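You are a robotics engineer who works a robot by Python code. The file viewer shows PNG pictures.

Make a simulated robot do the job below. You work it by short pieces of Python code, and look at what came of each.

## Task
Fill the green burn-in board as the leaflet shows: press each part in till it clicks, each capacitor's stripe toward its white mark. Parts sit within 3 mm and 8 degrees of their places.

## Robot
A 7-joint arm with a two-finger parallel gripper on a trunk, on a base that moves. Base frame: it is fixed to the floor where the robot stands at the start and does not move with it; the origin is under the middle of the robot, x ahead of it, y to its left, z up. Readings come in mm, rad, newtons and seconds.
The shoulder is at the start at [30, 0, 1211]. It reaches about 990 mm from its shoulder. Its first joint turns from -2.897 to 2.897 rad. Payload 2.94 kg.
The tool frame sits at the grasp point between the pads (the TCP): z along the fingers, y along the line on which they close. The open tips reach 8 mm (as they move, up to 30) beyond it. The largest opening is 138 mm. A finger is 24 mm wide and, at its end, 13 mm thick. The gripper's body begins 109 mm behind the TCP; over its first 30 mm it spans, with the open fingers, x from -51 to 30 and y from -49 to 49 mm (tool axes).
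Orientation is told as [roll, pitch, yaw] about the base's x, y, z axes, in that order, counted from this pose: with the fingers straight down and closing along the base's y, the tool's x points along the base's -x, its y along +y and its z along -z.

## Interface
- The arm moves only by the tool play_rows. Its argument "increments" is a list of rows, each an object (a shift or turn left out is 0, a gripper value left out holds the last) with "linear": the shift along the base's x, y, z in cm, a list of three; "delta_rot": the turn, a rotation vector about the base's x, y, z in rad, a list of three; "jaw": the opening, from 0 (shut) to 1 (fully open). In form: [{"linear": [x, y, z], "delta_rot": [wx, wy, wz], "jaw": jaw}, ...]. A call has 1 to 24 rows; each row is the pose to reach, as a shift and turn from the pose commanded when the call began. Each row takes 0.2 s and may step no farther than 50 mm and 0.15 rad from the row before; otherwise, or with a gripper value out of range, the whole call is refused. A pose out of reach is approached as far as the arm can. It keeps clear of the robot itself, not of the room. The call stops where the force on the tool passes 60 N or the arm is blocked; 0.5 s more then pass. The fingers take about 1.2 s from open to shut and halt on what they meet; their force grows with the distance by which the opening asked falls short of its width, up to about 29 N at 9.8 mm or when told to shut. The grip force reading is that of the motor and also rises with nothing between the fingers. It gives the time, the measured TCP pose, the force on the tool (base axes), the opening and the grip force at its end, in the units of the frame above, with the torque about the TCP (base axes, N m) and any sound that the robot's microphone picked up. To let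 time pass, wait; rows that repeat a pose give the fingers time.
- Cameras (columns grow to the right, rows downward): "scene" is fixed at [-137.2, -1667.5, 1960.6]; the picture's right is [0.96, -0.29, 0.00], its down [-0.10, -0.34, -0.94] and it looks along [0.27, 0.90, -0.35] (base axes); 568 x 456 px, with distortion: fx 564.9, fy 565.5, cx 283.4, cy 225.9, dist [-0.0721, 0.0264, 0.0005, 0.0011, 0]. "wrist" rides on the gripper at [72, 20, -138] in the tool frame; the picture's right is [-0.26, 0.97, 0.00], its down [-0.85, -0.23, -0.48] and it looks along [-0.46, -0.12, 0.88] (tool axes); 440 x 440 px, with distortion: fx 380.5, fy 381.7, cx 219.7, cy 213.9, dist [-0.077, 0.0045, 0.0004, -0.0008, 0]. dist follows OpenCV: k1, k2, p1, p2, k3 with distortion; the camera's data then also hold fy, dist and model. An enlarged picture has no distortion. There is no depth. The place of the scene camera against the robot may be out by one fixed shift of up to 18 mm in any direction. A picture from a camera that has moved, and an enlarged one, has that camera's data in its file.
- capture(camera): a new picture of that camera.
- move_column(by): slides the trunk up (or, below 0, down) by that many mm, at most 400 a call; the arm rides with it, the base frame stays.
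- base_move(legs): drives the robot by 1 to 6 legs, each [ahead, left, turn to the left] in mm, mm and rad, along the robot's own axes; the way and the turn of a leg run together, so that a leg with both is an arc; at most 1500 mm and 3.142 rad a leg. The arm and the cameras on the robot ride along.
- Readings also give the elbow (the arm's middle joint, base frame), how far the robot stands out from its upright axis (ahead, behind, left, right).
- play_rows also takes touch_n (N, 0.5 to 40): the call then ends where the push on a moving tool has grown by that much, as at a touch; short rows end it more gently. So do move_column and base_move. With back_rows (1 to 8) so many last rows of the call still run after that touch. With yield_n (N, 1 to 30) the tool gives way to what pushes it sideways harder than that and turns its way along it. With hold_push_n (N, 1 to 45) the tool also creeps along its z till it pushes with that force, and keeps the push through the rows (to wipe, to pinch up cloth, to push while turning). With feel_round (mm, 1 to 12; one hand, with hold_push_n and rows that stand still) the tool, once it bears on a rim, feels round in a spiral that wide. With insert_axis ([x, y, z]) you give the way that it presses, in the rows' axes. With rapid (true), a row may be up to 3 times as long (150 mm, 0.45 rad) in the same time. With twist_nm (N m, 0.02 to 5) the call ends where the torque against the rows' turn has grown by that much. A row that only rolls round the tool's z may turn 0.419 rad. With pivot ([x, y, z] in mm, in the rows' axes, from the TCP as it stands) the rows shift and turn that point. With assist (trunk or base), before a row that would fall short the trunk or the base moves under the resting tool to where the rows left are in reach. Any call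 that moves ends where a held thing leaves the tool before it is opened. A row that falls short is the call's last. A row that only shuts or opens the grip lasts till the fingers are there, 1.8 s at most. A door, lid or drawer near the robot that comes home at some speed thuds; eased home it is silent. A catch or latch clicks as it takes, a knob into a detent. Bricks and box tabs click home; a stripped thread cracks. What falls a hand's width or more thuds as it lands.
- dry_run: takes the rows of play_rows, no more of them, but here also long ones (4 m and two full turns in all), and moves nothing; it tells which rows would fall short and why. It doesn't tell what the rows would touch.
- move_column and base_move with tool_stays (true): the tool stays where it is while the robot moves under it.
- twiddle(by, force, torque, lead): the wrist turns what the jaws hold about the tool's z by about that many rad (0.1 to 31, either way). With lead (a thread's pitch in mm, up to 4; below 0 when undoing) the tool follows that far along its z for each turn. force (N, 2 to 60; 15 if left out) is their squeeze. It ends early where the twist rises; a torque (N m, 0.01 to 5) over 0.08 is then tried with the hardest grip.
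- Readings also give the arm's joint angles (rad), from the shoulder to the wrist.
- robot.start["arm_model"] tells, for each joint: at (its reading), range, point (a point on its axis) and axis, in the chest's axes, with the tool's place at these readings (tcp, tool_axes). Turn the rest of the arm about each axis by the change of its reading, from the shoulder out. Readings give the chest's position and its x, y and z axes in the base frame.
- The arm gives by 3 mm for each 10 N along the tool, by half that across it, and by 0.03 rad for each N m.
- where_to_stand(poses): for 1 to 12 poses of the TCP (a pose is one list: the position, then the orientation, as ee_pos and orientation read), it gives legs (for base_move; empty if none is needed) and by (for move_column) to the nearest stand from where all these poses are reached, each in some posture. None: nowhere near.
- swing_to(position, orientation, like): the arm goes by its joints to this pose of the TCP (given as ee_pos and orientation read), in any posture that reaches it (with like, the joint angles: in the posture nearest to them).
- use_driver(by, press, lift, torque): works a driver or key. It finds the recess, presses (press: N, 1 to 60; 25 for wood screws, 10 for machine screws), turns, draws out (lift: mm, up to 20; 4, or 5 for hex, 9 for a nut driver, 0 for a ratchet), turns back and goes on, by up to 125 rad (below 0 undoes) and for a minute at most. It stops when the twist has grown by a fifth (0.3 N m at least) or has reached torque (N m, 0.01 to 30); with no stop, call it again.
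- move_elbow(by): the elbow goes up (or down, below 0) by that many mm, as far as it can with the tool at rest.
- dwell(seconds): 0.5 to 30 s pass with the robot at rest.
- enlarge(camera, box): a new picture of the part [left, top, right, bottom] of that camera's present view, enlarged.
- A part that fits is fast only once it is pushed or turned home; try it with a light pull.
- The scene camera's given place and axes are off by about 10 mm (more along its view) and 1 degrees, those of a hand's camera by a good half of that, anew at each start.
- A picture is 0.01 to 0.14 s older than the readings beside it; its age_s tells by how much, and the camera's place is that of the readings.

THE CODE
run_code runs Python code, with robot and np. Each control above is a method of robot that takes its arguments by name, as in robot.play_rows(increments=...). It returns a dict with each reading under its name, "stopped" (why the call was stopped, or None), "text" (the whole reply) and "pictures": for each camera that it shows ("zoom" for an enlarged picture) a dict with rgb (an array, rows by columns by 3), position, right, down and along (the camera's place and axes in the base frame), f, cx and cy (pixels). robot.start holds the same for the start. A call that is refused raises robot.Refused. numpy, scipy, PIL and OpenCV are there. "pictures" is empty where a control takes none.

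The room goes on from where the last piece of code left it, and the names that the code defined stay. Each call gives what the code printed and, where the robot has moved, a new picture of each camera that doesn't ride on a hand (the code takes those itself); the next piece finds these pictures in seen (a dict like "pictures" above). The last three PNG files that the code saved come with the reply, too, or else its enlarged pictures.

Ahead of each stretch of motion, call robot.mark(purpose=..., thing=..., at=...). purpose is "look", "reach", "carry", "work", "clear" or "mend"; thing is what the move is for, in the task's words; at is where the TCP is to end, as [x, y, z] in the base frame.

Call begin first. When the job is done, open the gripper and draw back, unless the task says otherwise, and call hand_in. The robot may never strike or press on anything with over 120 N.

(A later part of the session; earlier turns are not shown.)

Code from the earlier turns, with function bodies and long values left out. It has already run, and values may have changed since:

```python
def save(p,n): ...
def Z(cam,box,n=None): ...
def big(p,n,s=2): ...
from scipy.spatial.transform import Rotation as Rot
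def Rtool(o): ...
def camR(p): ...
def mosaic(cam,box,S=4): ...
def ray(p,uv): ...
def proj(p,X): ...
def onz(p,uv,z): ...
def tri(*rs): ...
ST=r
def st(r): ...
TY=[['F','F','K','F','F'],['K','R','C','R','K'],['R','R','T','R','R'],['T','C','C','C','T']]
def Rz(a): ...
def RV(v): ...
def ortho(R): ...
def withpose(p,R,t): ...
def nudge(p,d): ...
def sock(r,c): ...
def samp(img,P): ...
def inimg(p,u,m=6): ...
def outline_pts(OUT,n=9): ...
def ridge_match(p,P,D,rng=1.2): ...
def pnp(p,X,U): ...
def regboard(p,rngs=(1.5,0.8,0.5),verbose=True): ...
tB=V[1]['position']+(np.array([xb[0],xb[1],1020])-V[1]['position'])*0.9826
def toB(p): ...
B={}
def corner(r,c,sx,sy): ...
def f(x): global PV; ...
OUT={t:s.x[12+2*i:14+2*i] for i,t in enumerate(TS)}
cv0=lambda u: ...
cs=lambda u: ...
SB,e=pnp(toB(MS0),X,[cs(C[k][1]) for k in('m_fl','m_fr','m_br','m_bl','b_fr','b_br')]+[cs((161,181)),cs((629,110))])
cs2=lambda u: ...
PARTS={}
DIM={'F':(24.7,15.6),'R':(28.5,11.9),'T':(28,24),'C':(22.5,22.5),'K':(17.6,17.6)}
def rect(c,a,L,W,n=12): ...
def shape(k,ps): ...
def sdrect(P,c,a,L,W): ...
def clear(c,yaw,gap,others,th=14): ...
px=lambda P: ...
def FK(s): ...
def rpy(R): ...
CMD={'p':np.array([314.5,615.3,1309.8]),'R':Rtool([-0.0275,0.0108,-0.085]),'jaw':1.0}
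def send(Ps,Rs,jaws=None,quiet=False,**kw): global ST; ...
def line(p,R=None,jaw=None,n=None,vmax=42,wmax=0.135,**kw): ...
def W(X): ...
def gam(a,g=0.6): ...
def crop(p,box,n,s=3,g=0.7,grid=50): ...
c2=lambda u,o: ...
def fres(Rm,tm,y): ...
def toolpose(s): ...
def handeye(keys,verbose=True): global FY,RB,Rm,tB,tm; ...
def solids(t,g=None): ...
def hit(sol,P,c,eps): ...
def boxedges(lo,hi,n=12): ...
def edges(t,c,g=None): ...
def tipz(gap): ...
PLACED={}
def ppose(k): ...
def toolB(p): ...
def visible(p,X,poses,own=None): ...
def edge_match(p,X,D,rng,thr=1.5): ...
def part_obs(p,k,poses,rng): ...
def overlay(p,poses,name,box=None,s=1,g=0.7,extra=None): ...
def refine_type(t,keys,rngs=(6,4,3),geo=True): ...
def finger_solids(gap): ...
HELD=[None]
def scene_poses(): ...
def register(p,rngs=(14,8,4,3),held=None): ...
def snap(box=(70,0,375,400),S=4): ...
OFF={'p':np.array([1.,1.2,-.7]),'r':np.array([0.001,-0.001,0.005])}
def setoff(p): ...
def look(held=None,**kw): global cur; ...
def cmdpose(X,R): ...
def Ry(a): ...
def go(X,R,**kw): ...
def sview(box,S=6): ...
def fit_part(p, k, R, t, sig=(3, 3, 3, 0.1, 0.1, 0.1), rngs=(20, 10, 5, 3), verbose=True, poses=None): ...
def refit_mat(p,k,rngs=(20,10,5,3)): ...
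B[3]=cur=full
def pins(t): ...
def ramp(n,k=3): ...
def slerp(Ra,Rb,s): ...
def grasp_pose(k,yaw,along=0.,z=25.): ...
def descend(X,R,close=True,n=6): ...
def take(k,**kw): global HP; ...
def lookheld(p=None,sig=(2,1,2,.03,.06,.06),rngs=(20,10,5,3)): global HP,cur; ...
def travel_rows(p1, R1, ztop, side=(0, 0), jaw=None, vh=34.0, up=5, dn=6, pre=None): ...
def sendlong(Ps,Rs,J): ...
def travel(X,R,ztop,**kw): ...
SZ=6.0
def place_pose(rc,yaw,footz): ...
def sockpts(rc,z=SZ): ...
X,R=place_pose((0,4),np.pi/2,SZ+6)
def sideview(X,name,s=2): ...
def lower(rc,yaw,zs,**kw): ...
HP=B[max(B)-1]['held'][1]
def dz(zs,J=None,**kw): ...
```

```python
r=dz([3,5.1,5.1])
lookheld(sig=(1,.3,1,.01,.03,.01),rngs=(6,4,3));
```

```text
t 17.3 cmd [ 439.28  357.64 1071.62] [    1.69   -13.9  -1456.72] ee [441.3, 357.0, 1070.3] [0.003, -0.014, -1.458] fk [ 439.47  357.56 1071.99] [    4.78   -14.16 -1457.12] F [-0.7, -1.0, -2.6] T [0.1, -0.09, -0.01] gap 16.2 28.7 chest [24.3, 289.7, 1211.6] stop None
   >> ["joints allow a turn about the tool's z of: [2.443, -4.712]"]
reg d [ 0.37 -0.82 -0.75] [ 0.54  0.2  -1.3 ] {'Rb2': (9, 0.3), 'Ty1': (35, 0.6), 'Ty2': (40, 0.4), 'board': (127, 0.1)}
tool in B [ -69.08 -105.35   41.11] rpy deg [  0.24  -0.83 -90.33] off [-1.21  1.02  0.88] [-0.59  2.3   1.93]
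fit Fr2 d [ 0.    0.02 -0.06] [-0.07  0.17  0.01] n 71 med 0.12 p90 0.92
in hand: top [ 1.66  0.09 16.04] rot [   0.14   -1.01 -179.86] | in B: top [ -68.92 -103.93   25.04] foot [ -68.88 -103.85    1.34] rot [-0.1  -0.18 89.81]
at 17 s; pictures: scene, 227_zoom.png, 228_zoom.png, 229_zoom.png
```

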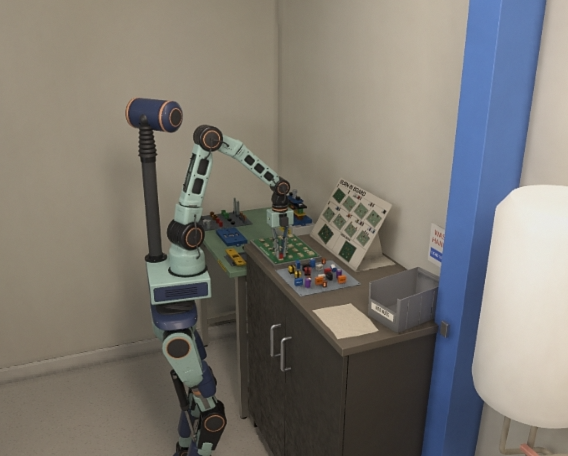

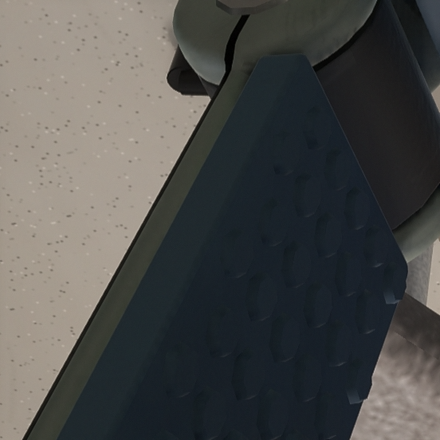

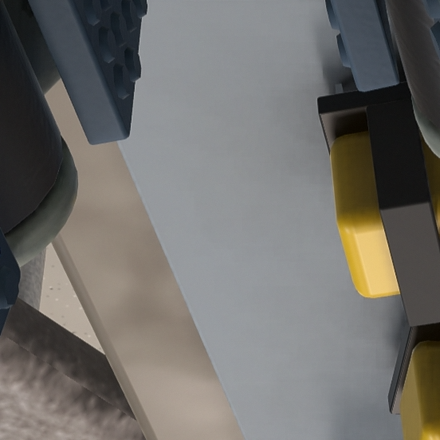

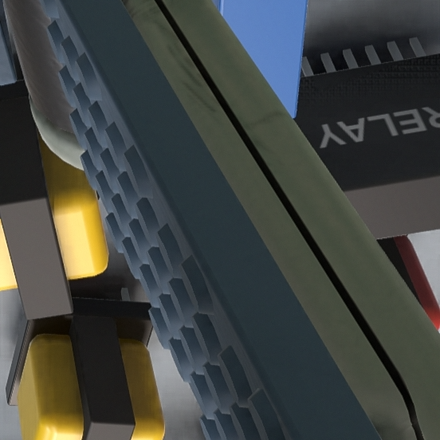

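```python
SEAT=1.3  # foot height when home
WHERE={}
NAME=lambda k:{'Fr':'red filter','Fw':'white filter','Rk':'black relay','Rb':'blue relay','Ro':'orange relay','Ty':'yellow transformer','Tr':'red transformer','Cp':'purple capacitor','Cb':'blue capacitor'}.get(k[:2],'choke')
def release(rc,yaw,gap):
    k=HELD[0]; robot.mark(purpose='clear',thing=NAME(k),at=(CMD['p']+[0,0,50]).round().tolist())
    r=send([CMD['p']],[CMD['R']],[gap/138],quiet=True); print('open',r['finger_gap'],r['ft_force'],r['stopped'],r.get('heard'))
    PLACED[k]=(Rz(yaw),sock(*rc)+[0,0,SEAT-pins(k[0])[0,2]]); WHERE[k]=rc; HELD[0]=None; OFF['p'][2]=0.3; OFF['r']=np.array([0.0005,-0.001,0.0015])
def fingerfoot(X,R,gap):
    return np.concatenate([np.c_[rect(np.array([0,s_*(gap/2+6.5)]),0,24,13,8),np.full(32,tipz(gap))]@R.T+X for s_ in(1,-1)])
def reach(k,yaw,along,gap,z,ztop=100,zh=66):
    global G
    X,R=grasp_pose(k,yaw,along,z); robot.mark(purpose='reach',thing=NAME(k),at=W(X).round().tolist())
    r=travel([X[0],X[1],zh],R,ztop,jaw=None if abs(gap/138-CMD['jaw'])<1e-3 else gap/138,dn=5)
    look(); a0=PARTS[k][2]; refit_mat(cur,k,(6,4,3)); yaw+=PARTS[k][2]-a0; G=grasp_pose(k,yaw,along,z)
    print('clear',clear(G[0][:2],yaw,ST['finger_gap'],{a:b for a,b in PARTS.items() if a!=k and a not in PLACED},13))
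    overlay(cur,scene_poses(),'a.png',[0,0,1220,1400],0.75,extra=fingerfoot(*G,ST['finger_gap']))
release((0,4),np.pi/2,24)
reach('Fr1',PARTS['Fr1'][2],0,24,24.5)
```

```text
open 24.0 [0.6, -0.3, 0.0] None None
t 22.0 cmd [ 585.33  194.94 1095.73] [ 1.45 -0.77 34.33] ee [584.4, 192.2, 1095.5] [0.001, 0.001, 0.03] fk [ 583.49  193.62 1095.93] [ 1.77  0.47 29.5 ] F [-0.1, 0.2, 0.8] T [0.02, 0.01, -0.02] gap 24.0 0.1 chest [24.0, 289.7, 1211.4] stop None
   >> ["joints allow a turn about the tool's z of: [3.84, -3.491]"]
reg d [ 1.01  0.23 -0.93] [-2.73  0.27 -1.83] {'Cb1': (59, 0.4), 'Cb2': (4, 0.5), 'Fr1': (96, 0.3), 'Fw1': (108, 0.4), 'Fw2': (109, 0.5), 'K1': (28, 0.3), 'Rk1': (43, 1.4), 'Rk2': (108, 0.7), 'Ro1': (12, 0.3), 'Ro2': (91, 0.3), 'Tr': (67, 1.1)}
tool in B [  55.01 -284.23   65.44] rpy deg [-0.13  0.02 -5.16] off [0.58 1.4  0.86] [ 2.69 -1.34  6.51]
fit Fr1 d [0.04 0.04 0.  ] [ 0.   -0.    0.01] n 96 med 0.17 p90 0.65
clear [(11.7, 'Fw2'), (8.5, 'Rk2')]
at 22 s; pictures: scene, a.png
```

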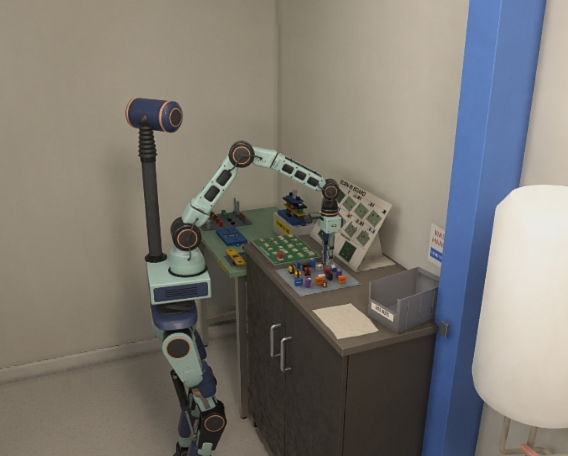

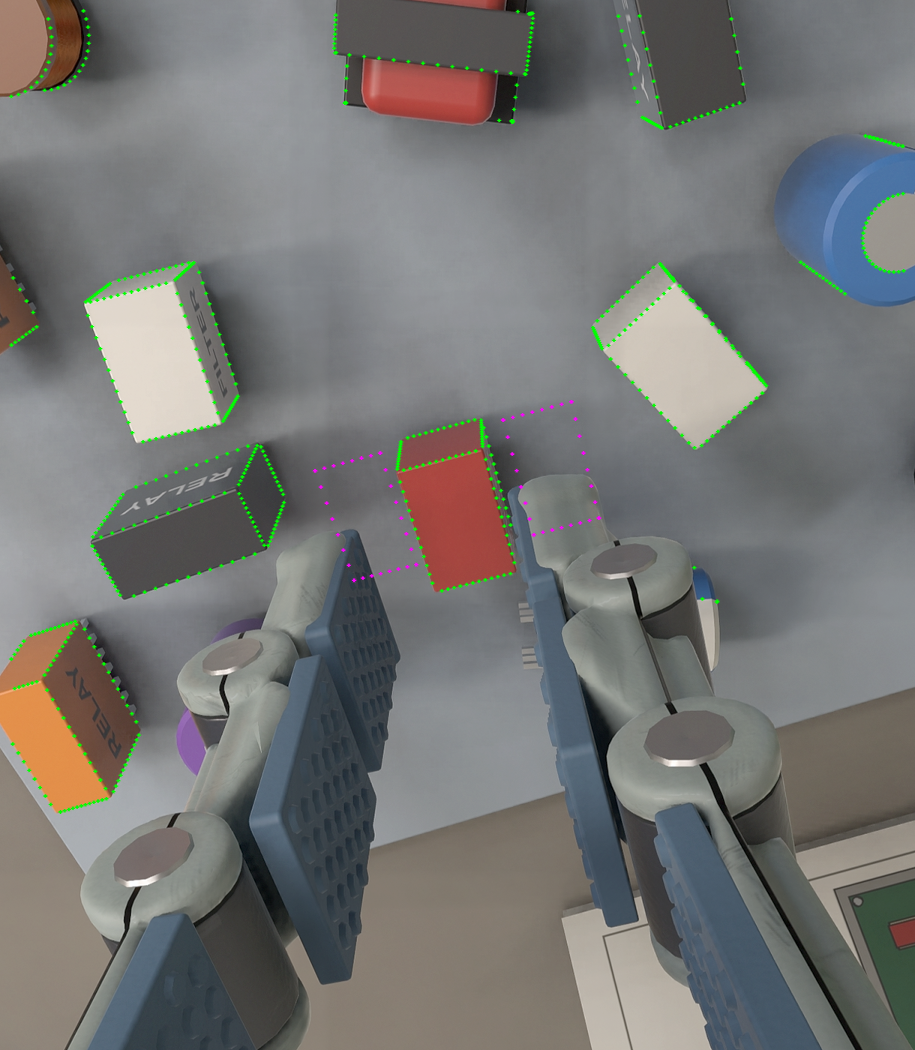

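```python
SZ=7.0
def grab(k):
    r=descend(*G)
    assert r['stopped'] is None and abs(r['finger_gap']-DIM[k[0]][1])<6,r['text']
    take(k,sig=(1,1,.7,.01,.02,.03),rngs=(12,7,4,3))
def carry(rc,yaw,ztop=100,h=6,**kw):
    X,R=place_pose(rc,yaw,SZ+h); robot.mark(purpose='carry',thing=NAME(HELD[0]),at=W(X-[0,0,SZ+h-SEAT]).round().tolist())
    r=travel(X,R,ztop,**kw)
    lookheld(sig=(.7,.3,.7,.01,.02,.01),rngs=(6,4,3)); print('target',sock(*rc))
    overlay(cur,cur['poses'],'a.png',[0,0,1220,1200],0.85,extra=sockpts(rc,7))
grab('Fr1'); carry((0,0),-np.pi/2)
```

```text
t 24.2 cmd [ 587.14  195.42 1054.79] [ 3.62 -1.18 39.48] ee [589.1, 193.2, 1054.3] [0.001, 0.0, 0.039] fk [ 587.4   194.77 1054.79] [ 1.87  0.15 38.31] F [0.4, 0.2, 0.9] T [-0.01, 0.0, -0.03] gap 16.0 29.1 chest [24.1, 289.7, 1211.4] stop None
   >> ['mean force: [0.05, -0.12, -0.02]', "joints allow a turn about the tool's z of: [3.84, -3.491]"]
reg d [ 0.85  0.13 -1.05] [-3.86 -0.43 -2.07] {'Cb1': (7, 1.2), 'Cb2': (10, 0.3), 'Cp2': (14, 0.5), 'Fw1': (90, 0.5), 'Fw2': (108, 0.7), 'Rk1': (37, 2.0), 'Rk2': (94, 0.7), 'Ro2': (27, 0.6), 'Tr': (51, 1.1)}
tool in B [  59.1  -283.76   24.16] rpy deg [-0.18 -0.05 -4.66] off [-1.61  0.89  1.2 ] [ 5.85 -0.34  3.04]
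fit Fr1 d [ 0.46  0.22 -0.29] [-0.44  1.36 -0.29] n 71 med 0.22 p90 0.9
in hand: top [ 1.59 -0.1  15.03] rot [ 0.4   1.37 -0.03] | in B: top [  57.52 -283.79    9.13] foot [  56.98 -283.65  -14.57] rot [ 0.22  1.32 -4.69]
t 28.9 cmd [ 414.71  564.21 1082.8 ] [   -6.15   -17.06 -1449.33] ee [415.7, 563.2, 1080.9] [-0.003, -0.018, -1.454] fk [ 414.09  563.99 1082.03] [   -4.99   -17.4  -1452.87] F [-0.1, 0.8, -0.9] T [0.02, -0.01, 0.02] gap 16.0 28.5 chest [24.1, 289.7, 1211.7] stop None
   >> ["joints allow a turn about the tool's z of: [1.745, -5.934]"]
reg d [ 1.03 -0.35 -0.17] [-0.21 -2.46  1.03] {'board': (96, 0.2)}
tool in B [-69.44 103.05  51.68] rpy deg [ -0.1   -1.08 -89.96] off [-0.93  0.69  1.28] [0.21 4.28 2.83]
fit Fr1 d [ 0.19  0.09 -0.51] [ 0.26 -0.29 -0.  ] n 71 med 0.21 p90 1.01
in hand: top [ 1.83  0.03 14.52] rot [ 0.14  1.08 -0.03] | in B: top [-69.43 104.6   37.13] foot [-69.42 104.61  13.43] rot [  0.04   0.   -89.99]
target [-69. 104.   0.]
at 29 s; pictures: scene, a.png
```

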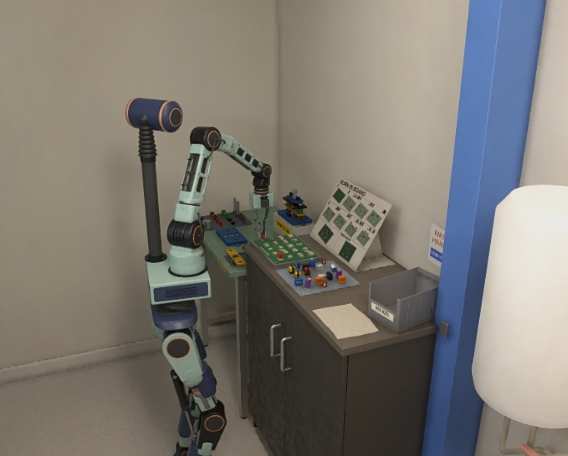

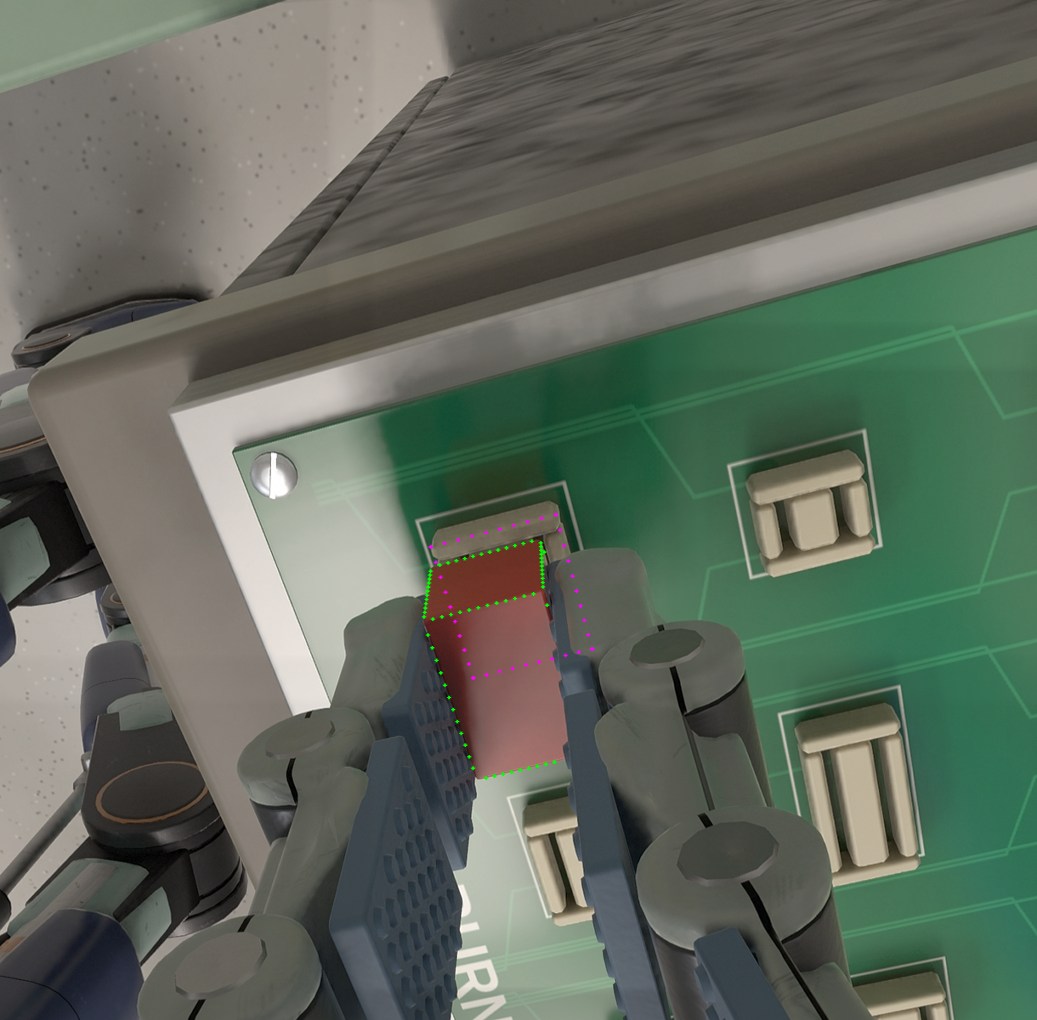

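```python
def footB():
    Rp,tp=cur['poses'][HELD[0]]; return Rp@pins(HELD[0][0]).mean(0)+tp
def tiny(): overlay(cur,cur.get('poses') or scene_poses(),'a.png',[300,400,950,1050],0.9)
def press(over=4.5):
    robot.mark(purpose='work',thing=NAME(HELD[0]),at=(CMD['p']-[0,0,2]).round().tolist())
    d=footB()[2]-SEAT+over; r=dz(list(-d*np.array([.28,.56,.82,1])))
    lookheld(sig=(.7,.3,.7,.01,.02,.01),rngs=(6,4,3)); tiny()
    return r
def pull(r):
    d=OFF['p'][2]; u=r['ft_force'][2]*0.41+1.15
    r=dz([u*.6,u,u]); z0=footB()[2]; lookheld(sig=(.7,.3,.7,.01,.02,.01),rngs=(6,4,3)); tiny()
    ok=footB()[2]-z0<0.4 and footB()[2]<SEAT+0.8 and r['ft_force'][2]<-1; print('HOLDS' if ok else 'CHECK',footB()[2]-z0); return ok
def insert(rc,yaw):
    assert np.linalg.norm(footB()[:2]-sock(*rc)[:2])<4
    z0=footB()[2]; r=lower(rc,yaw,[z0-1.5,z0-3.5,7.5,5.5,3.5])
    lookheld(sig=(.7,.3,.7,.01,.02,.01),rngs=(6,4,3)); tiny()
    if r['ft_force'][2]>3 or footB()[2]>5.2: print('NOT IN'); return False
    r=press()
    if 'snap' not in r['text'] and 'click' not in r['text']: print('NO SNAP'); return False
    return pull(r)
ok=insert((0,0),-np.pi/2)
```

```text
t 30.2 cmd [ 415.22  563.67 1072.87] [   -6.79   -17.12 -1449.49] ee [416.2, 562.7, 1072.8] [-0.003, -0.018, -1.454] fk [ 415.    563.57 1072.78] [   -3.54   -16.64 -1453.39] F [0.4, 0.2, -0.7] T [-0.01, 0.0, 0.03] gap 16.0 29.5 chest [24.1, 289.7, 1211.7] stop None
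   >> ["joints allow a turn about the tool's z of: [1.745, -5.934]"]
reg d [ 0.56 -0.19 -0.51] [-0.71 -1.72  1.73] {'board': (95, 0.2)}
tool in B [-69.18 102.66  42.44] rpy deg [ -0.09  -1.07 -89.94] off [-0.72  0.49  0.59] [0.02 5.17 2.3 ]
fit Fr1 d [-0.01 -0.02 -0.01] [ 0.18 -0.04  0.04] n 71 med 0.18 p90 0.8
in hand: top [ 1.83  0.04 14.51] rot [-0.04  1.04 -0.07] | in B: top [-69.16 104.22  27.9 ] foot [-69.21 104.2    4.2 ] rot [ -0.13  -0.04 -90.01]
t 31.2 cmd [ 415.22  563.67 1065.47] [   -6.79   -17.12 -1449.49] ee [416.9, 563.9, 1068.4] [0.0, -0.013, -1.452] fk [ 417.18  562.81 1070.1 ] [    1.75   -12.29 -1453.83] F [-0.6, -1.1, 6.5] T [0.07, -0.05, 0.0] gap 16.0 29.3 chest [25.1, 288.5, 1211.6] stop None
   >> ["joints allow a turn about the tool's z of: [1.745, -5.934]", 'heard: snap']
reg d [-0.98 -0.1  -0.37] [-1.1  -0.72  1.22] {'board': (92, 0.2)}
tool in B [-69.02 102.37  39.38] rpy deg [  0.12  -0.84 -89.95] off [-0.91  0.76 -3.75] [-4.54  8.26  2.44]
fit Fr1 d [-0.02  0.01  0.  ] [-0.03  0.07 -0.05] n 71 med 0.15 p90 0.9
in hand: top [ 1.8   0.05 14.51] rot [-0.02  1.11 -0.02] | in B: top [-68.95 103.96  24.85] foot [-68.9  104.07   1.15] rot [  0.11   0.27 -89.97]
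t 31.9 cmd [ 415.22  563.67 1069.29] [   -6.79   -17.12 -1449.49] ee [416.9, 564.0, 1068.4] [0.0, -0.015, -1.451] fk [ 416.27  562.85 1069.8 ] [   -0.3    -14.45 -1452.79] F [-0.6, -0.1, 0.2] T [0.07, -0.13, 0.01] gap 16.0 29.0 chest [25.6, 288.9, 1211.3] stop None
   >> ["joints allow a turn about the tool's z of: [1.745, -5.934]"]
reg d [-0.34 -0.18 -0.16] [-0.69 -1.58  0.24] {'board': (92, 0.2)}
tool in B [-69.   102.43  39.38] rpy deg [  0.09  -0.93 -89.95] off [-0.93  0.7   0.07] [-2.79  7.88  2.42]
fit Fr1 d [-0.04  0.01  0.04] [ 0.04  0.12 -0.03] n 71 med 0.14 p90 0.91
in hand: top [ 1.74  0.06 14.55] rot [-0.06  1.23  0.  ] | in B: top [-68.92 103.94  24.81] foot [-68.91 104.06   1.1 ] rot [  0.03   0.29 -89.94]
CHECK -0.04029868773065104
at 32 s; pictures: scene, a.png
```

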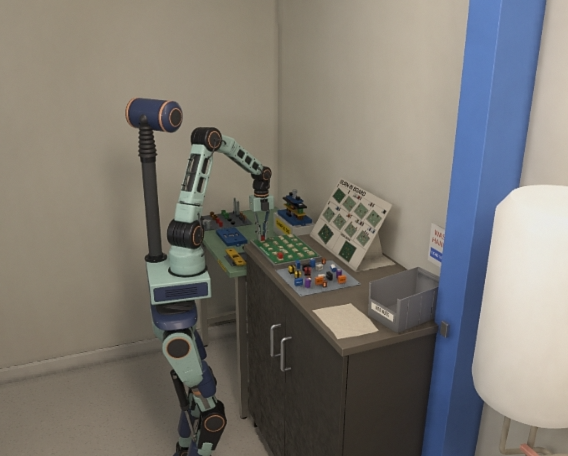

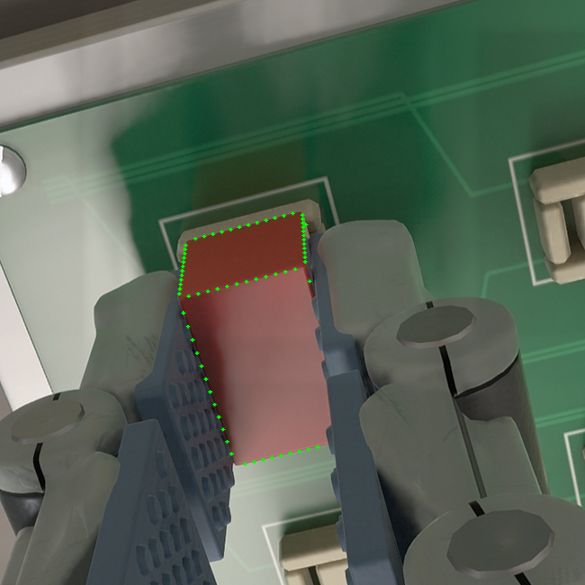

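```python
r=dz([1.5,1.5,1.5]); lookheld(sig=(.7,.3,.7,.01,.02,.01),rngs=(6,4,3)); tiny()
def press(over=4.5):
    global FREEZ
    FREEZ=OFF['p'][2]
    robot.mark(purpose='work',thing=NAME(HELD[0]),at=(CMD['p']-[0,0,2]).round().tolist())
    d=footB()[2]-SEAT+over; r=dz(list(-d*np.array([.28,.56,.82,1])))
    lookheld(sig=(.7,.3,.7,.01,.02,.01),rngs=(6,4,3)); tiny()
    return r
def pull(r):
    u=FREEZ-OFF['p'][2]+1.3
    r=dz([u*.6,u,u]); z0=toolB(cur)[0][2]; lookheld(sig=(.7,.3,.7,.01,.02,.01),rngs=(6,4,3)); tiny(); dzz=toolB(cur)[0][2]-z0
    ok=dzz<0.5 and footB()[2]<SEAT+0.8 and r['ft_force'][2]<-1; print('HOLDS' if ok else 'CHECK',dzz); return ok
def others(k,gone=()): return {a:b for a,b in PARTS.items() if a!=k and a not in PLACED and a!=HELD[0] and a not in gone}
for k in ['Fw2','Fw1','Rk1']:
    ps=PARTS[k]; L,Wd=DIM[k[0]]
    for nm,yaw,gap in (('A',ps[2],Wd+6),('B',ps[2]+np.pi/2,L+6)):
        print(k,nm,[(al,min(clear(grasp_pose(k,yaw,al)[0][:2],yaw,gap,others(k,['Fw1','Fw2'] if k[0]=='R' else []),13))) for al in(-6,-4,-2,0,2,4,6,8)])
```

```text
t 32.6 cmd [ 415.22  563.67 1070.79] [   -6.79   -17.12 -1449.49] ee [417.1, 564.1, 1068.5] [-0.007, -0.016, -1.449] fk [ 416.45  563.57 1068.79] [   -5.48   -17.72 -1452.08] F [0.1, 1.0, -2.7] T [0.08, -0.19, 0.02] gap 16.0 29.2 chest [25.2, 290.0, 1210.1] stop None
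   >> ['mean force: [0.15, -0.33, -3.06]', "joints allow a turn about the tool's z of: [1.745, -5.934]"]
reg d [-0.42 -0.59  0.53] [-1.31 -1.04 -0.11] {'board': (94, 0.2)}
tool in B [-68.84 102.53  39.39] rpy deg [ -0.27  -1.12 -89.9 ] off [-1.07  0.58  1.56] [1.15 2.05 1.77]
fit Fr1 d [-0.03  0.    0.04] [-0.19  0.18  0.05] n 70 med 0.12 p90 0.84
in hand: top [ 1.68  0.03 14.59] rot [ 0.14  1.41 -0.04] | in B: top [-68.89 103.92  24.77] foot [-68.94 104.04   1.07] rot [ -0.13   0.29 -89.95]
Fw2 A [(-6, (1.1, 'Cb1')), (-4, (1.1, 'Cb1')), (-2, (1.1, 'Cb1')), (0, (1.1, 'Cb1')), (2, (1.1, 'Cb1')), (4, (1.1, 'Cb1')), (6, (1.1, 'Cb1')), (8, (1.1, 'Cb1'))]
Fw2 B [(-6, (15.7, 'Rk1')), (-4, (13.8, 'Rk1')), (-2, (11.9, 'Rk1')), (0, (10.1, 'Rk1')), (2, (8.3, 'Rk1')), (4, (6.7, 'Rk1')), (6, (5.3, 'Rk1')), (8, (4.3, 'Rk1'))]
Fw1 A [(-6, (-0.2, 'Ro1')), (-4, (-0.2, 'Ro1')), (-2, (-0.2, 'Ro1')), (0, (-0.2, 'Ro1')), (2, (-0.2, 'Ro1')), (4, (0.4, 'Ro1')), (6, (2.3, 'Ro1')), (8, (3.2, 'Rk2'))]
Fw1 B [(-6, (-4.9, 'Rk2')), (-4, (-5.3, 'Rk2')), (-2, (-5.5, 'Rk2')), (0, (-5.7, 'Rk2')), (2, (-5.8, 'Rk2')), (4, (-6.0, 'Rk2')), (6, (-6.0, 'Rk2')), (8, (-6.0, 'Rk2'))]
Rk1 A [(-6, (-4.6, 'Tr')), (-4, (-3.8, 'Tr')), (-2, (-3.3, 'Tr')), (0, (-2.8, 'Tr')), (2, (-2.3, 'Tr')), (4, (-1.5, 'Tr')), (6, (-0.7, 'Tr')), (8, (-0.2, 'Tr'))]
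Rk1 B [(-6, (3.2, 'Tr')), (-4, (4.0, 'Tr')), (-2, (4.1, 'Cb1')), (0, (2.4, 'Cb1')), (2, (0.8, 'Cb1')), (4, (-0.1, 'Cb1')), (6, (-1.0, 'Cb1')), (8, (-1.7, 'Cb1'))]
at 33 s; pictures: scene, a.png
```

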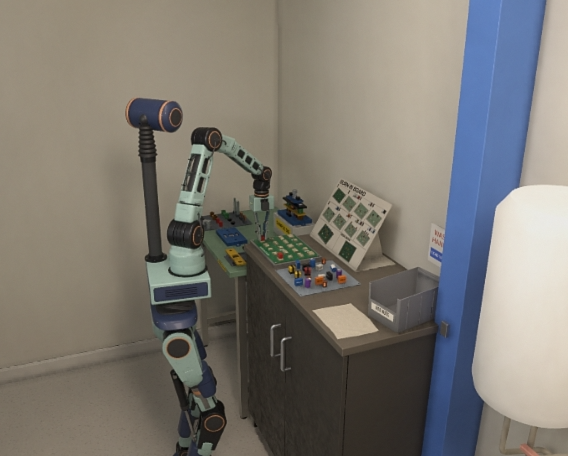

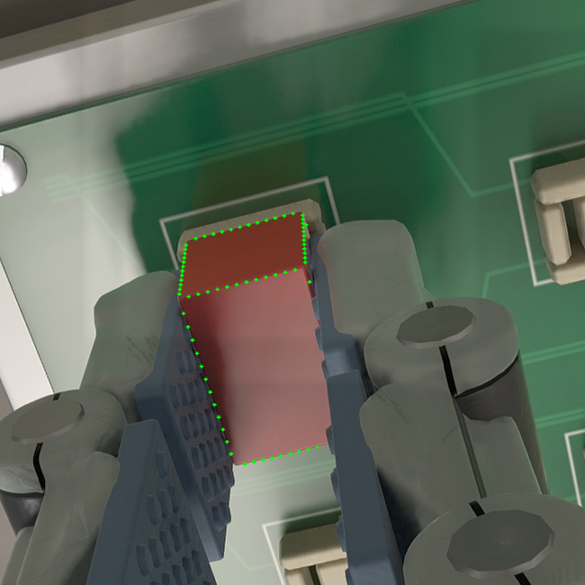

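```python
release((0,0),-np.pi/2,24)
reach('Fw2',PARTS['Fw2'][2]-np.pi/2,0,33,24.5)
```

```text
open 23.9 [0.4, 0.6, -0.1] None None
t 37.4 cmd [ 567.35  238.72 1095.78] [    1.38     0.89 -1025.78] ee [567.2, 238.9, 1094.7] [0.006, 0.002, -1.027] fk [ 567.41  239.3  1095.  ] [    5.95     2.21 -1025.33] F [0.3, 0.7, 0.7] T [-0.02, -0.01, -0.03] gap 32.8 0.0 chest [25.1, 289.9, 1210.1] stop None
   >> ["joints allow a turn about the tool's z of: [2.793, -4.712]"]
reg d [-0.19 -0.7  -0.06] [-0.    4.82 -2.48] {'Cb1': (120, 0.6), 'Cb2': (40, 1.0), 'Cp2': (119, 0.3), 'Fw2': (105, 0.7), 'K1': (35, 0.9), 'K3': (72, 0.3), 'Rb2': (98, 0.8), 'Rk1': (108, 1.2), 'Rk2': (108, 0.8), 'Ro2': (97, 0.3), 'Tr': (140, 1.0)}
tool in B [  42.9  -237.57   65.38] rpy deg [  0.08   0.18 -65.67] off [0.11 0.26 0.92] [-2.88 -1.52  2.54]
fit Fw2 d [-0.01  0.08 -0.  ] [ 0.   -0.   -0.78] n 107 med 0.75 p90 1.59
clear [(17.2, 'Cb1'), (9.3, 'Rk1')]
at 37 s; pictures: scene, a.png
```

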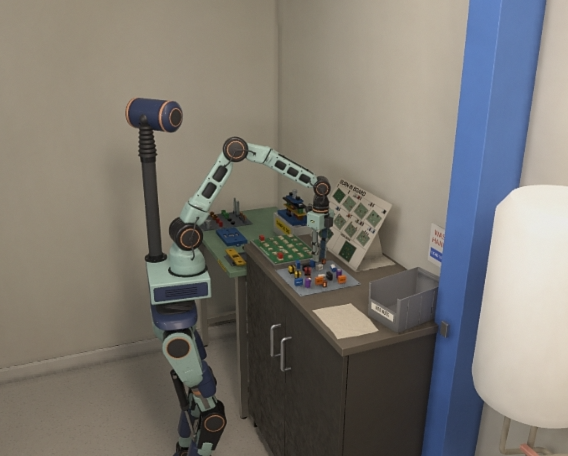

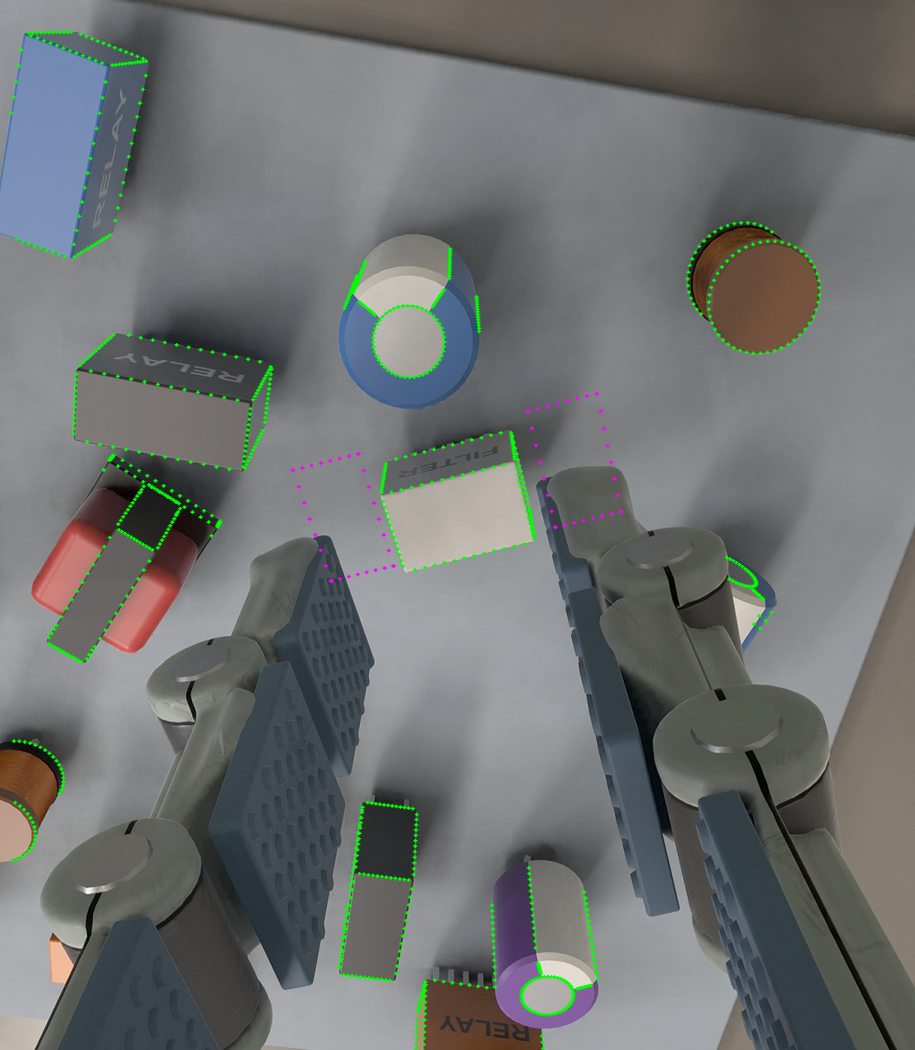

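```python
def grab(k,**kw):
    r=descend(*G,**kw)
    assert r['stopped'] is None and min(abs(r['finger_gap']-w) for w in DIM[k[0]])<2.5,r['text']
    take(k,sig=(1,1,.7,.01,.01,.03),rngs=(12,7,4,3))
grab('Fw2'); carry((0,1),np.pi/2)
```

```text
t 39.6 cmd [ 568.5   238.52 1054.9 ] [    0.1     -2.27 -1038.4 ] ee [568.2, 237.7, 1055.5] [0.001, -0.005, -1.041] fk [ 568.53  238.03 1053.84] [   -2.31    -2.32 -1043.37] F [-0.4, -0.2, 0.9] T [-0.02, 0.02, -0.02] gap 25.2 28.8 chest [25.1, 289.9, 1210.1] stop None
   >> ['mean force: [0.03, -0.06, 0.06]', "joints allow a turn about the tool's z of: [2.793, -4.712]"]
reg d [ 0.38 -0.19  0.78] [ 0.43  3.01 -0.43] {'Cb1': (120, 0.9), 'Cb2': (62, 1.1), 'Cp2': (120, 0.4), 'K3': (72, 0.3), 'Rb2': (30, 0.4), 'Rk1': (84, 0.9), 'Rk2': (51, 0.8), 'Ro2': (35, 0.6), 'Tr': (103, 1.2)}
tool in B [  44.41 -238.46   25.64] rpy deg [ -0.24  -0.14 -66.51] off [-0.33  0.73 -0.22] [ 1.38 -3.84  4.69]
fit Fw2 d [ 0.41 -0.28  0.76] [-0.05  0.14  1.02] n 57 med 0.38 p90 1.6
in hand: top [ 0.75 -0.13 15.71] rot [ 0.37 -0.13 89.08] | in B: top [  43.94 -237.89    9.93] foot [  43.87 -237.82  -13.77] rot [ 0.23  0.1  22.56]
t 43.8 cmd [ 422.37  513.87 1081.98] [ -0.62 -10.33 138.57] ee [424.4, 513.0, 1081.5] [0.0, -0.012, 0.134] fk [ 423.73  514.22 1080.92] [ -0.12  -9.44 134.2 ] F [-0.2, -0.1, -0.1] T [-0.01, 0.01, 0.01] gap 25.2 28.5 chest [25.1, 289.9, 1210.1] stop None
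   >> ["joints allow a turn about the tool's z of: [3.491, -4.363]"]
reg d [ 0.1  -0.27  0.65] [-0.77 -0.32  0.34] {'Fr1': (108, 0.7), 'board': (216, 0.1)}
tool in B [-66.94  52.47  51.96] rpy deg [-0.11 -0.61  0.96] off [-1.7   0.27  0.23] [0.22 0.22 4.08]
fit Fw2 d [ 0.36  0.22 -0.73] [ 0.22 -0.99  0.04] n 58 med 0.26 p90 1.01
in hand: top [ 1.28  0.13 14.98] rot [-0.62  0.07 89.04] | in B: top [-68.07  52.55  36.98] foot [-67.56  52.48  13.28] rot [-1.24  0.16 89.99]
target [-69.  52.   0.]
at 44 s; pictures: scene, a.png
```

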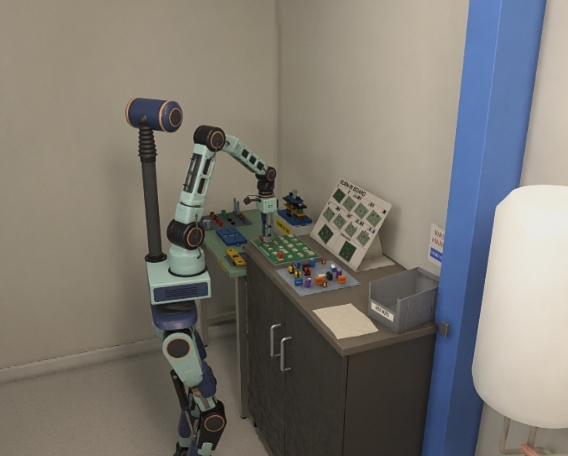

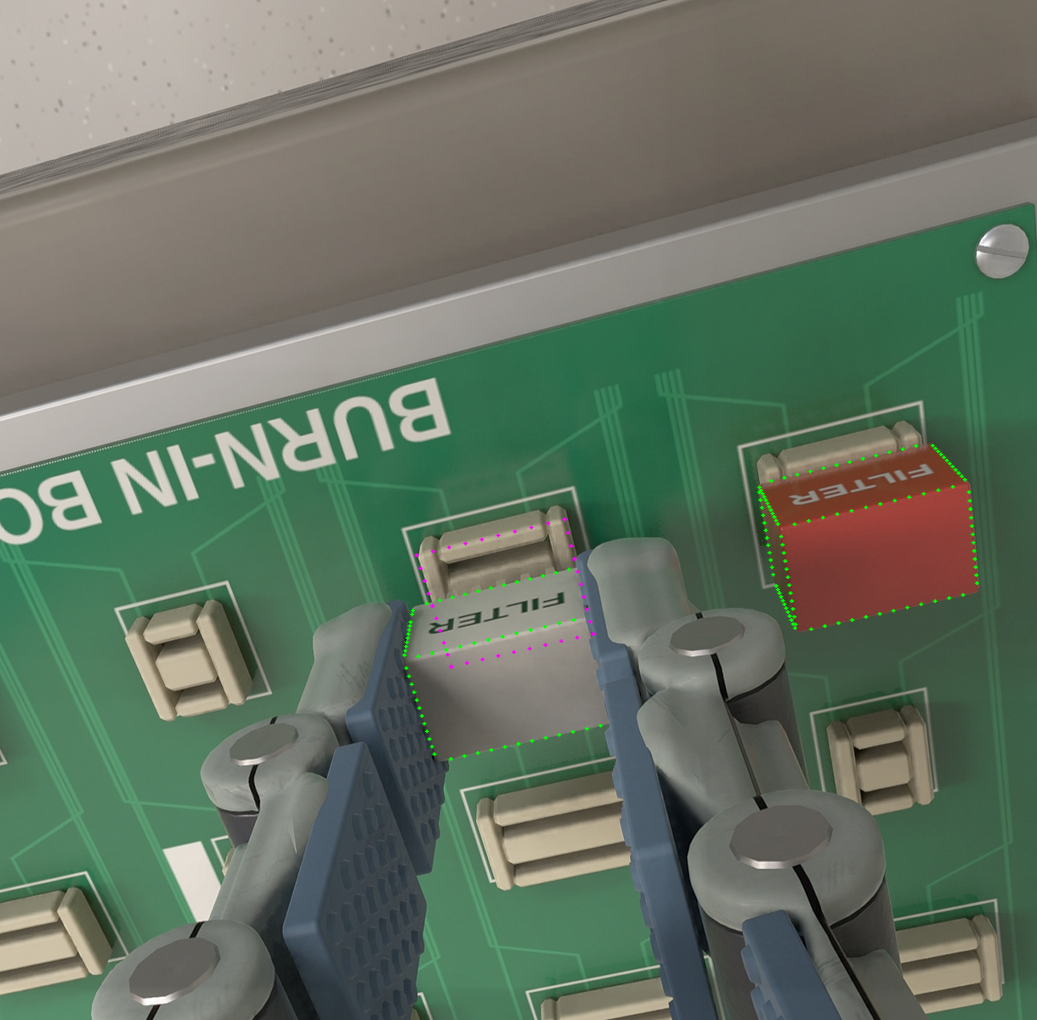

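```python
def lh(): lookheld(sig=(.4,.2,.4,.003,.004,.005),rngs=(5,3)); tiny()
def insert(rc,yaw):
    e=np.linalg.norm(footB()[:2]-sock(*rc)[:2]); assert e<4.5
    z0=footB()[2]
    if e>0.9:
        r=lower(rc,yaw,[z0-1.5,z0-3,8.3]); lh()
        if r['ft_force'][2]>2.5 or np.linalg.norm(footB()[:2]-sock(*rc)[:2])>2: print('OFF'); return False
        r=lower(rc,yaw,[8,7,5.2,3.4])
    else: r=lower(rc,yaw,[z0-1.5,z0-3.5,7.5,5.5,3.3])
    lh()
    if r['ft_force'][2]>3 or footB()[2]>5.2: print('NOT IN'); return False
    r=press()
    if 'snap' not in r['text'] and 'click' not in r['text']: print('NO SNAP'); return False
    return pull(r)
ok=insert((0,1),np.pi/2)
```

```text
t 44.6 cmd [ 421.83  513.21 1076.98] [  2.61  11.18 138.68] ee [423.6, 513.3, 1076.2] [0.006, 0.014, 0.136] fk [ 423.    512.97 1075.81] [  5.    12.74 134.27] F [0.2, -0.2, 0.7] T [0.02, 0.03, 0.0] gap 25.2 28.9 chest [25.2, 290.0, 1209.7] stop None
   >> ["joints allow a turn about the tool's z of: [3.491, -4.363]"]
reg d [-0.43 -0.57  0.54] [-0.8  -0.48 -0.04] {'Fr1': (107, 0.8), 'board': (211, 0.1)}
tool in B [-68.31  51.48  46.68] rpy deg [0.2  0.72 0.97] off [-0.99  0.76  0.52] [-1.67 -1.72  3.96]
fit Fw2 d [ 0.11  0.03 -0.24] [ 0.01 -0.   -0.02] n 60 med 0.31 p90 1.12
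in hand: top [ 1.4   0.16 14.74] rot [-0.63  0.08 89.06] | in B: top [-69.89  51.67  31.96] foot [-69.93  51.71   8.26] rot [ 0.09 -0.11 90.03]
t 45.7 cmd [ 422.65  513.67 1072.13] [  0.74   9.6  138.16] ee [424.6, 513.4, 1073.6] [0.006, 0.014, 0.136] fk [ 423.89  513.36 1072.4 ] [  4.79  12.51 134.15] F [-0.4, -0.8, -0.3] T [-0.02, 0.05, -0.01] gap 25.2 29.0 chest [25.1, 289.9, 1209.7] stop None
   >> ["joints allow a turn about the tool's z of: [3.491, -4.363]"]
reg d [-0.26 -0.35 -0.27] [-0.93 -0.17 -0.26] {'Fr1': (107, 0.8), 'board': (209, 0.1)}
tool in B [-67.19  51.89  42.71] rpy deg [0.18 0.73 0.95] off [-1.24  0.68 -0.36] [-3.01 -3.65  3.77]
fit Fw2 d [ 0.07  0.04 -0.14] [0.01 0.02 0.02] n 60 med 0.25 p90 1.1
in hand: top [ 1.46  0.2  14.59] rot [-0.61  0.1  89.04] | in B: top [-68.84  52.11  28.13] foot [-68.89  52.14   4.43] rot [ 0.12 -0.07 89.99]
t 46.7 cmd [ 422.65  513.67 1064.5 ] [  0.74   9.6  138.16] ee [422.7, 513.2, 1069.3] [0.004, 0.009, 0.136] fk [ 423.22  512.88 1068.63] [  3.9    8.6  134.23] F [-3.4, 0.5, 12.2] T [-0.05, -0.03, 0.03] gap 25.2 28.8 chest [23.9, 289.3, 1209.4] stop None
   >> ["joints allow a turn about the tool's z of: [3.491, -4.363]", 'heard: snap']
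reg d [0.29 0.05 1.37] [-0.57 -1.17 -0.  ] {'Fr1': (108, 0.7), 'board': (207, 0.1)}
tool in B [-67.72  52.01  40.42] rpy deg [0.13 0.43 0.97] off [-0.7   0.62 -5.7 ] [-2.85  1.66  3.43]
fit Fw2 d [ 0.03  0.03 -0.13] [ 0.31 -0.24  0.07] n 60 med 0.21 p90 0.94
in hand: top [ 1.53  0.29 14.46] rot [-0.85  0.41 88.97] | in B: top [-69.36  52.31  25.97] foot [-69.18  52.19   2.27] rot [-0.42  0.28 89.94]
t 47.4 cmd [ 422.65  513.67 1071.14] [  0.74   9.6  138.16] ee [422.6, 513.3, 1069.3] [-0.001, 0.006, 0.136] fk [ 424.38  513.13 1070.  ] [ -0.53   6.   135.6 ] F [0.4, -1.2, -3.1] T [-0.1, -0.06, 0.03] gap 25.2 29.1 chest [26.5, 289.6, 1209.9] stop None
   >> ["joints allow a turn about the tool's z of: [3.491, -4.363]"]
reg d [-0.6   0.1   0.41] [-0.79 -0.05  0.1 ] {'Fr1': (108, 0.8), 'board': (207, 0.1)}
tool in B [-67.81  52.17  40.42] rpy deg [-0.14  0.33  1.03] off [-0.59  0.47  0.94] [1.68 3.9  2.33]
fit Fw2 d [ 0.   -0.03 -0.05] [ 0.07 -0.19  0.13] n 60 med 0.15 p90 0.88
in hand: top [ 1.56  0.28 14.42] rot [-1.03  0.47 88.84] | in B: top [-69.46  52.38  26.01] foot [-69.17  52.12   2.31] rot [-0.7   0.62 89.87]
CHECK -0.0011069318530019245
at 47 s; pictures: scene, a.png
```

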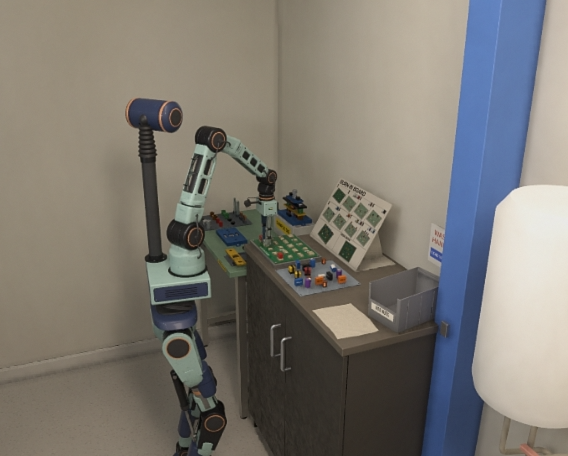

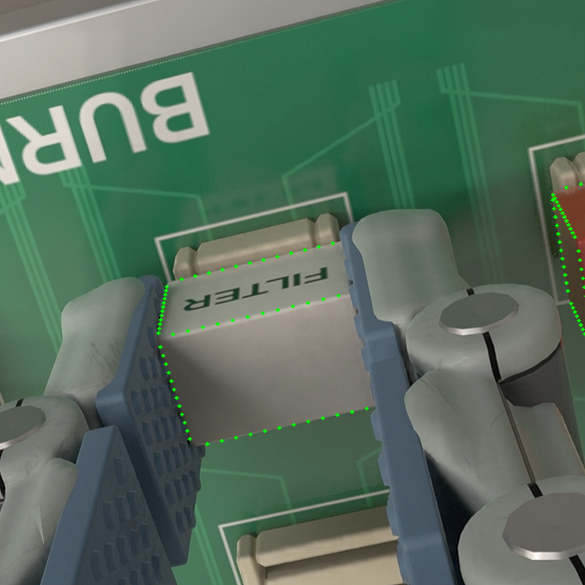

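```python
def grab(k,**kw):
    global HP0
    r=descend(*G,**kw)
    assert r['stopped'] is None and min(abs(r['finger_gap']-w) for w in DIM[k[0]])<2.5,r['text']
    take(k,sig=(1,1,.15,.006,.006,.03),rngs=(12,7,4,3)); HP0=HP
def lh():
    global HP
    HP=HP0; lookheld(sig=(.5,.3,.15,.004,.006,.01),rngs=(6,4,3)); tiny()
def carry(rc,yaw,ztop=100,h=6,**kw):
    X,R=place_pose(rc,yaw,SZ+h); robot.mark(purpose='carry',thing=NAME(HELD[0]),at=W(X-[0,0,SZ+h-SEAT]).round().tolist())
    OFF['p']=np.array([-1.1,0.7,0.4]); OFF['r']=np.array([0,0.001,0.002])
    r=travel(X,R,ztop,**kw); lh(); print('target',sock(*rc))
    overlay(cur,cur['poses'],'a.png',[0,0,1220,1200],0.85,extra=sockpts(rc,7))
def press(over=4.5):
    global FREEZ
    FREEZ=OFF['p'][2]
    robot.mark(purpose='work',thing=NAME(HELD[0]),at=(CMD['p']-[0,0,2]).round().tolist())
    d=footB()[2]-SEAT+over; r=dz(list(-d*np.array([.28,.56,.82,1]))); lh()
    return r
def pull(r):
    u=FREEZ-OFF['p'][2]+1.3
    r=dz([u*.6,u,u]); z0=toolB(cur)[0][2]; lh(); dzz=toolB(cur)[0][2]-z0
    ok=dzz<0.5 and footB()[2]<SEAT+0.8 and r['ft_force'][2]<-1; print('HOLDS' if ok else 'CHECK',dzz); return ok
release((0,1),np.pi/2,32)
reach('Fw1',PARTS['Fw1'][2],7,21.5,24.5,zh=52)
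```

```text
open 32.3 [-0.1, -0.3, -0.9] None None
t 52.3 cmd [ 552.69  151.01 1081.7 ] [ 1.48 -0.7  -9.53] ee [554.8, 150.0, 1081.3] [-0.001, 0.0, -0.009] fk [ 552.85  150.61 1082.1 ] [-2.24  0.76 -8.01] F [-0.4, 0.5, -0.2] T [0.0, -0.02, -0.02] gap 20.8 0.1 chest [24.6, 290.3, 1211.6] stop None
   >> ["joints allow a turn about the tool's z of: [4.014, -3.491]"]
reg d [ 0.02 -0.62 -0.58] [-0.23  0.18 -0.91] {'Cb2': (13, 2.2), 'Cp1': (47, 0.6), 'Cp2': (78, 0.3), 'Fw1': (88, 0.5), 'K1': (70, 0.4), 'K2': (74, 0.2), 'Rk2': (28, 0.2), 'Ro1': (108, 0.7), 'Tr': (167, 0.7)}
tool in B [  18.87 -324.     51.89] rpy deg [-0.18  0.02 -7.28] off [-0.84  1.19  0.41] [ 3.58 -1.42 -0.31]
fit Fw1 d [-0.03 -0.03  0.  ] [ 0.   -0.   -0.14] n 90 med 0.48 p90 1.61
clear [(3.8, 'Rk2'), (3.3, 'Ro1')]
at 52 s; pictures: scene, a.png
```

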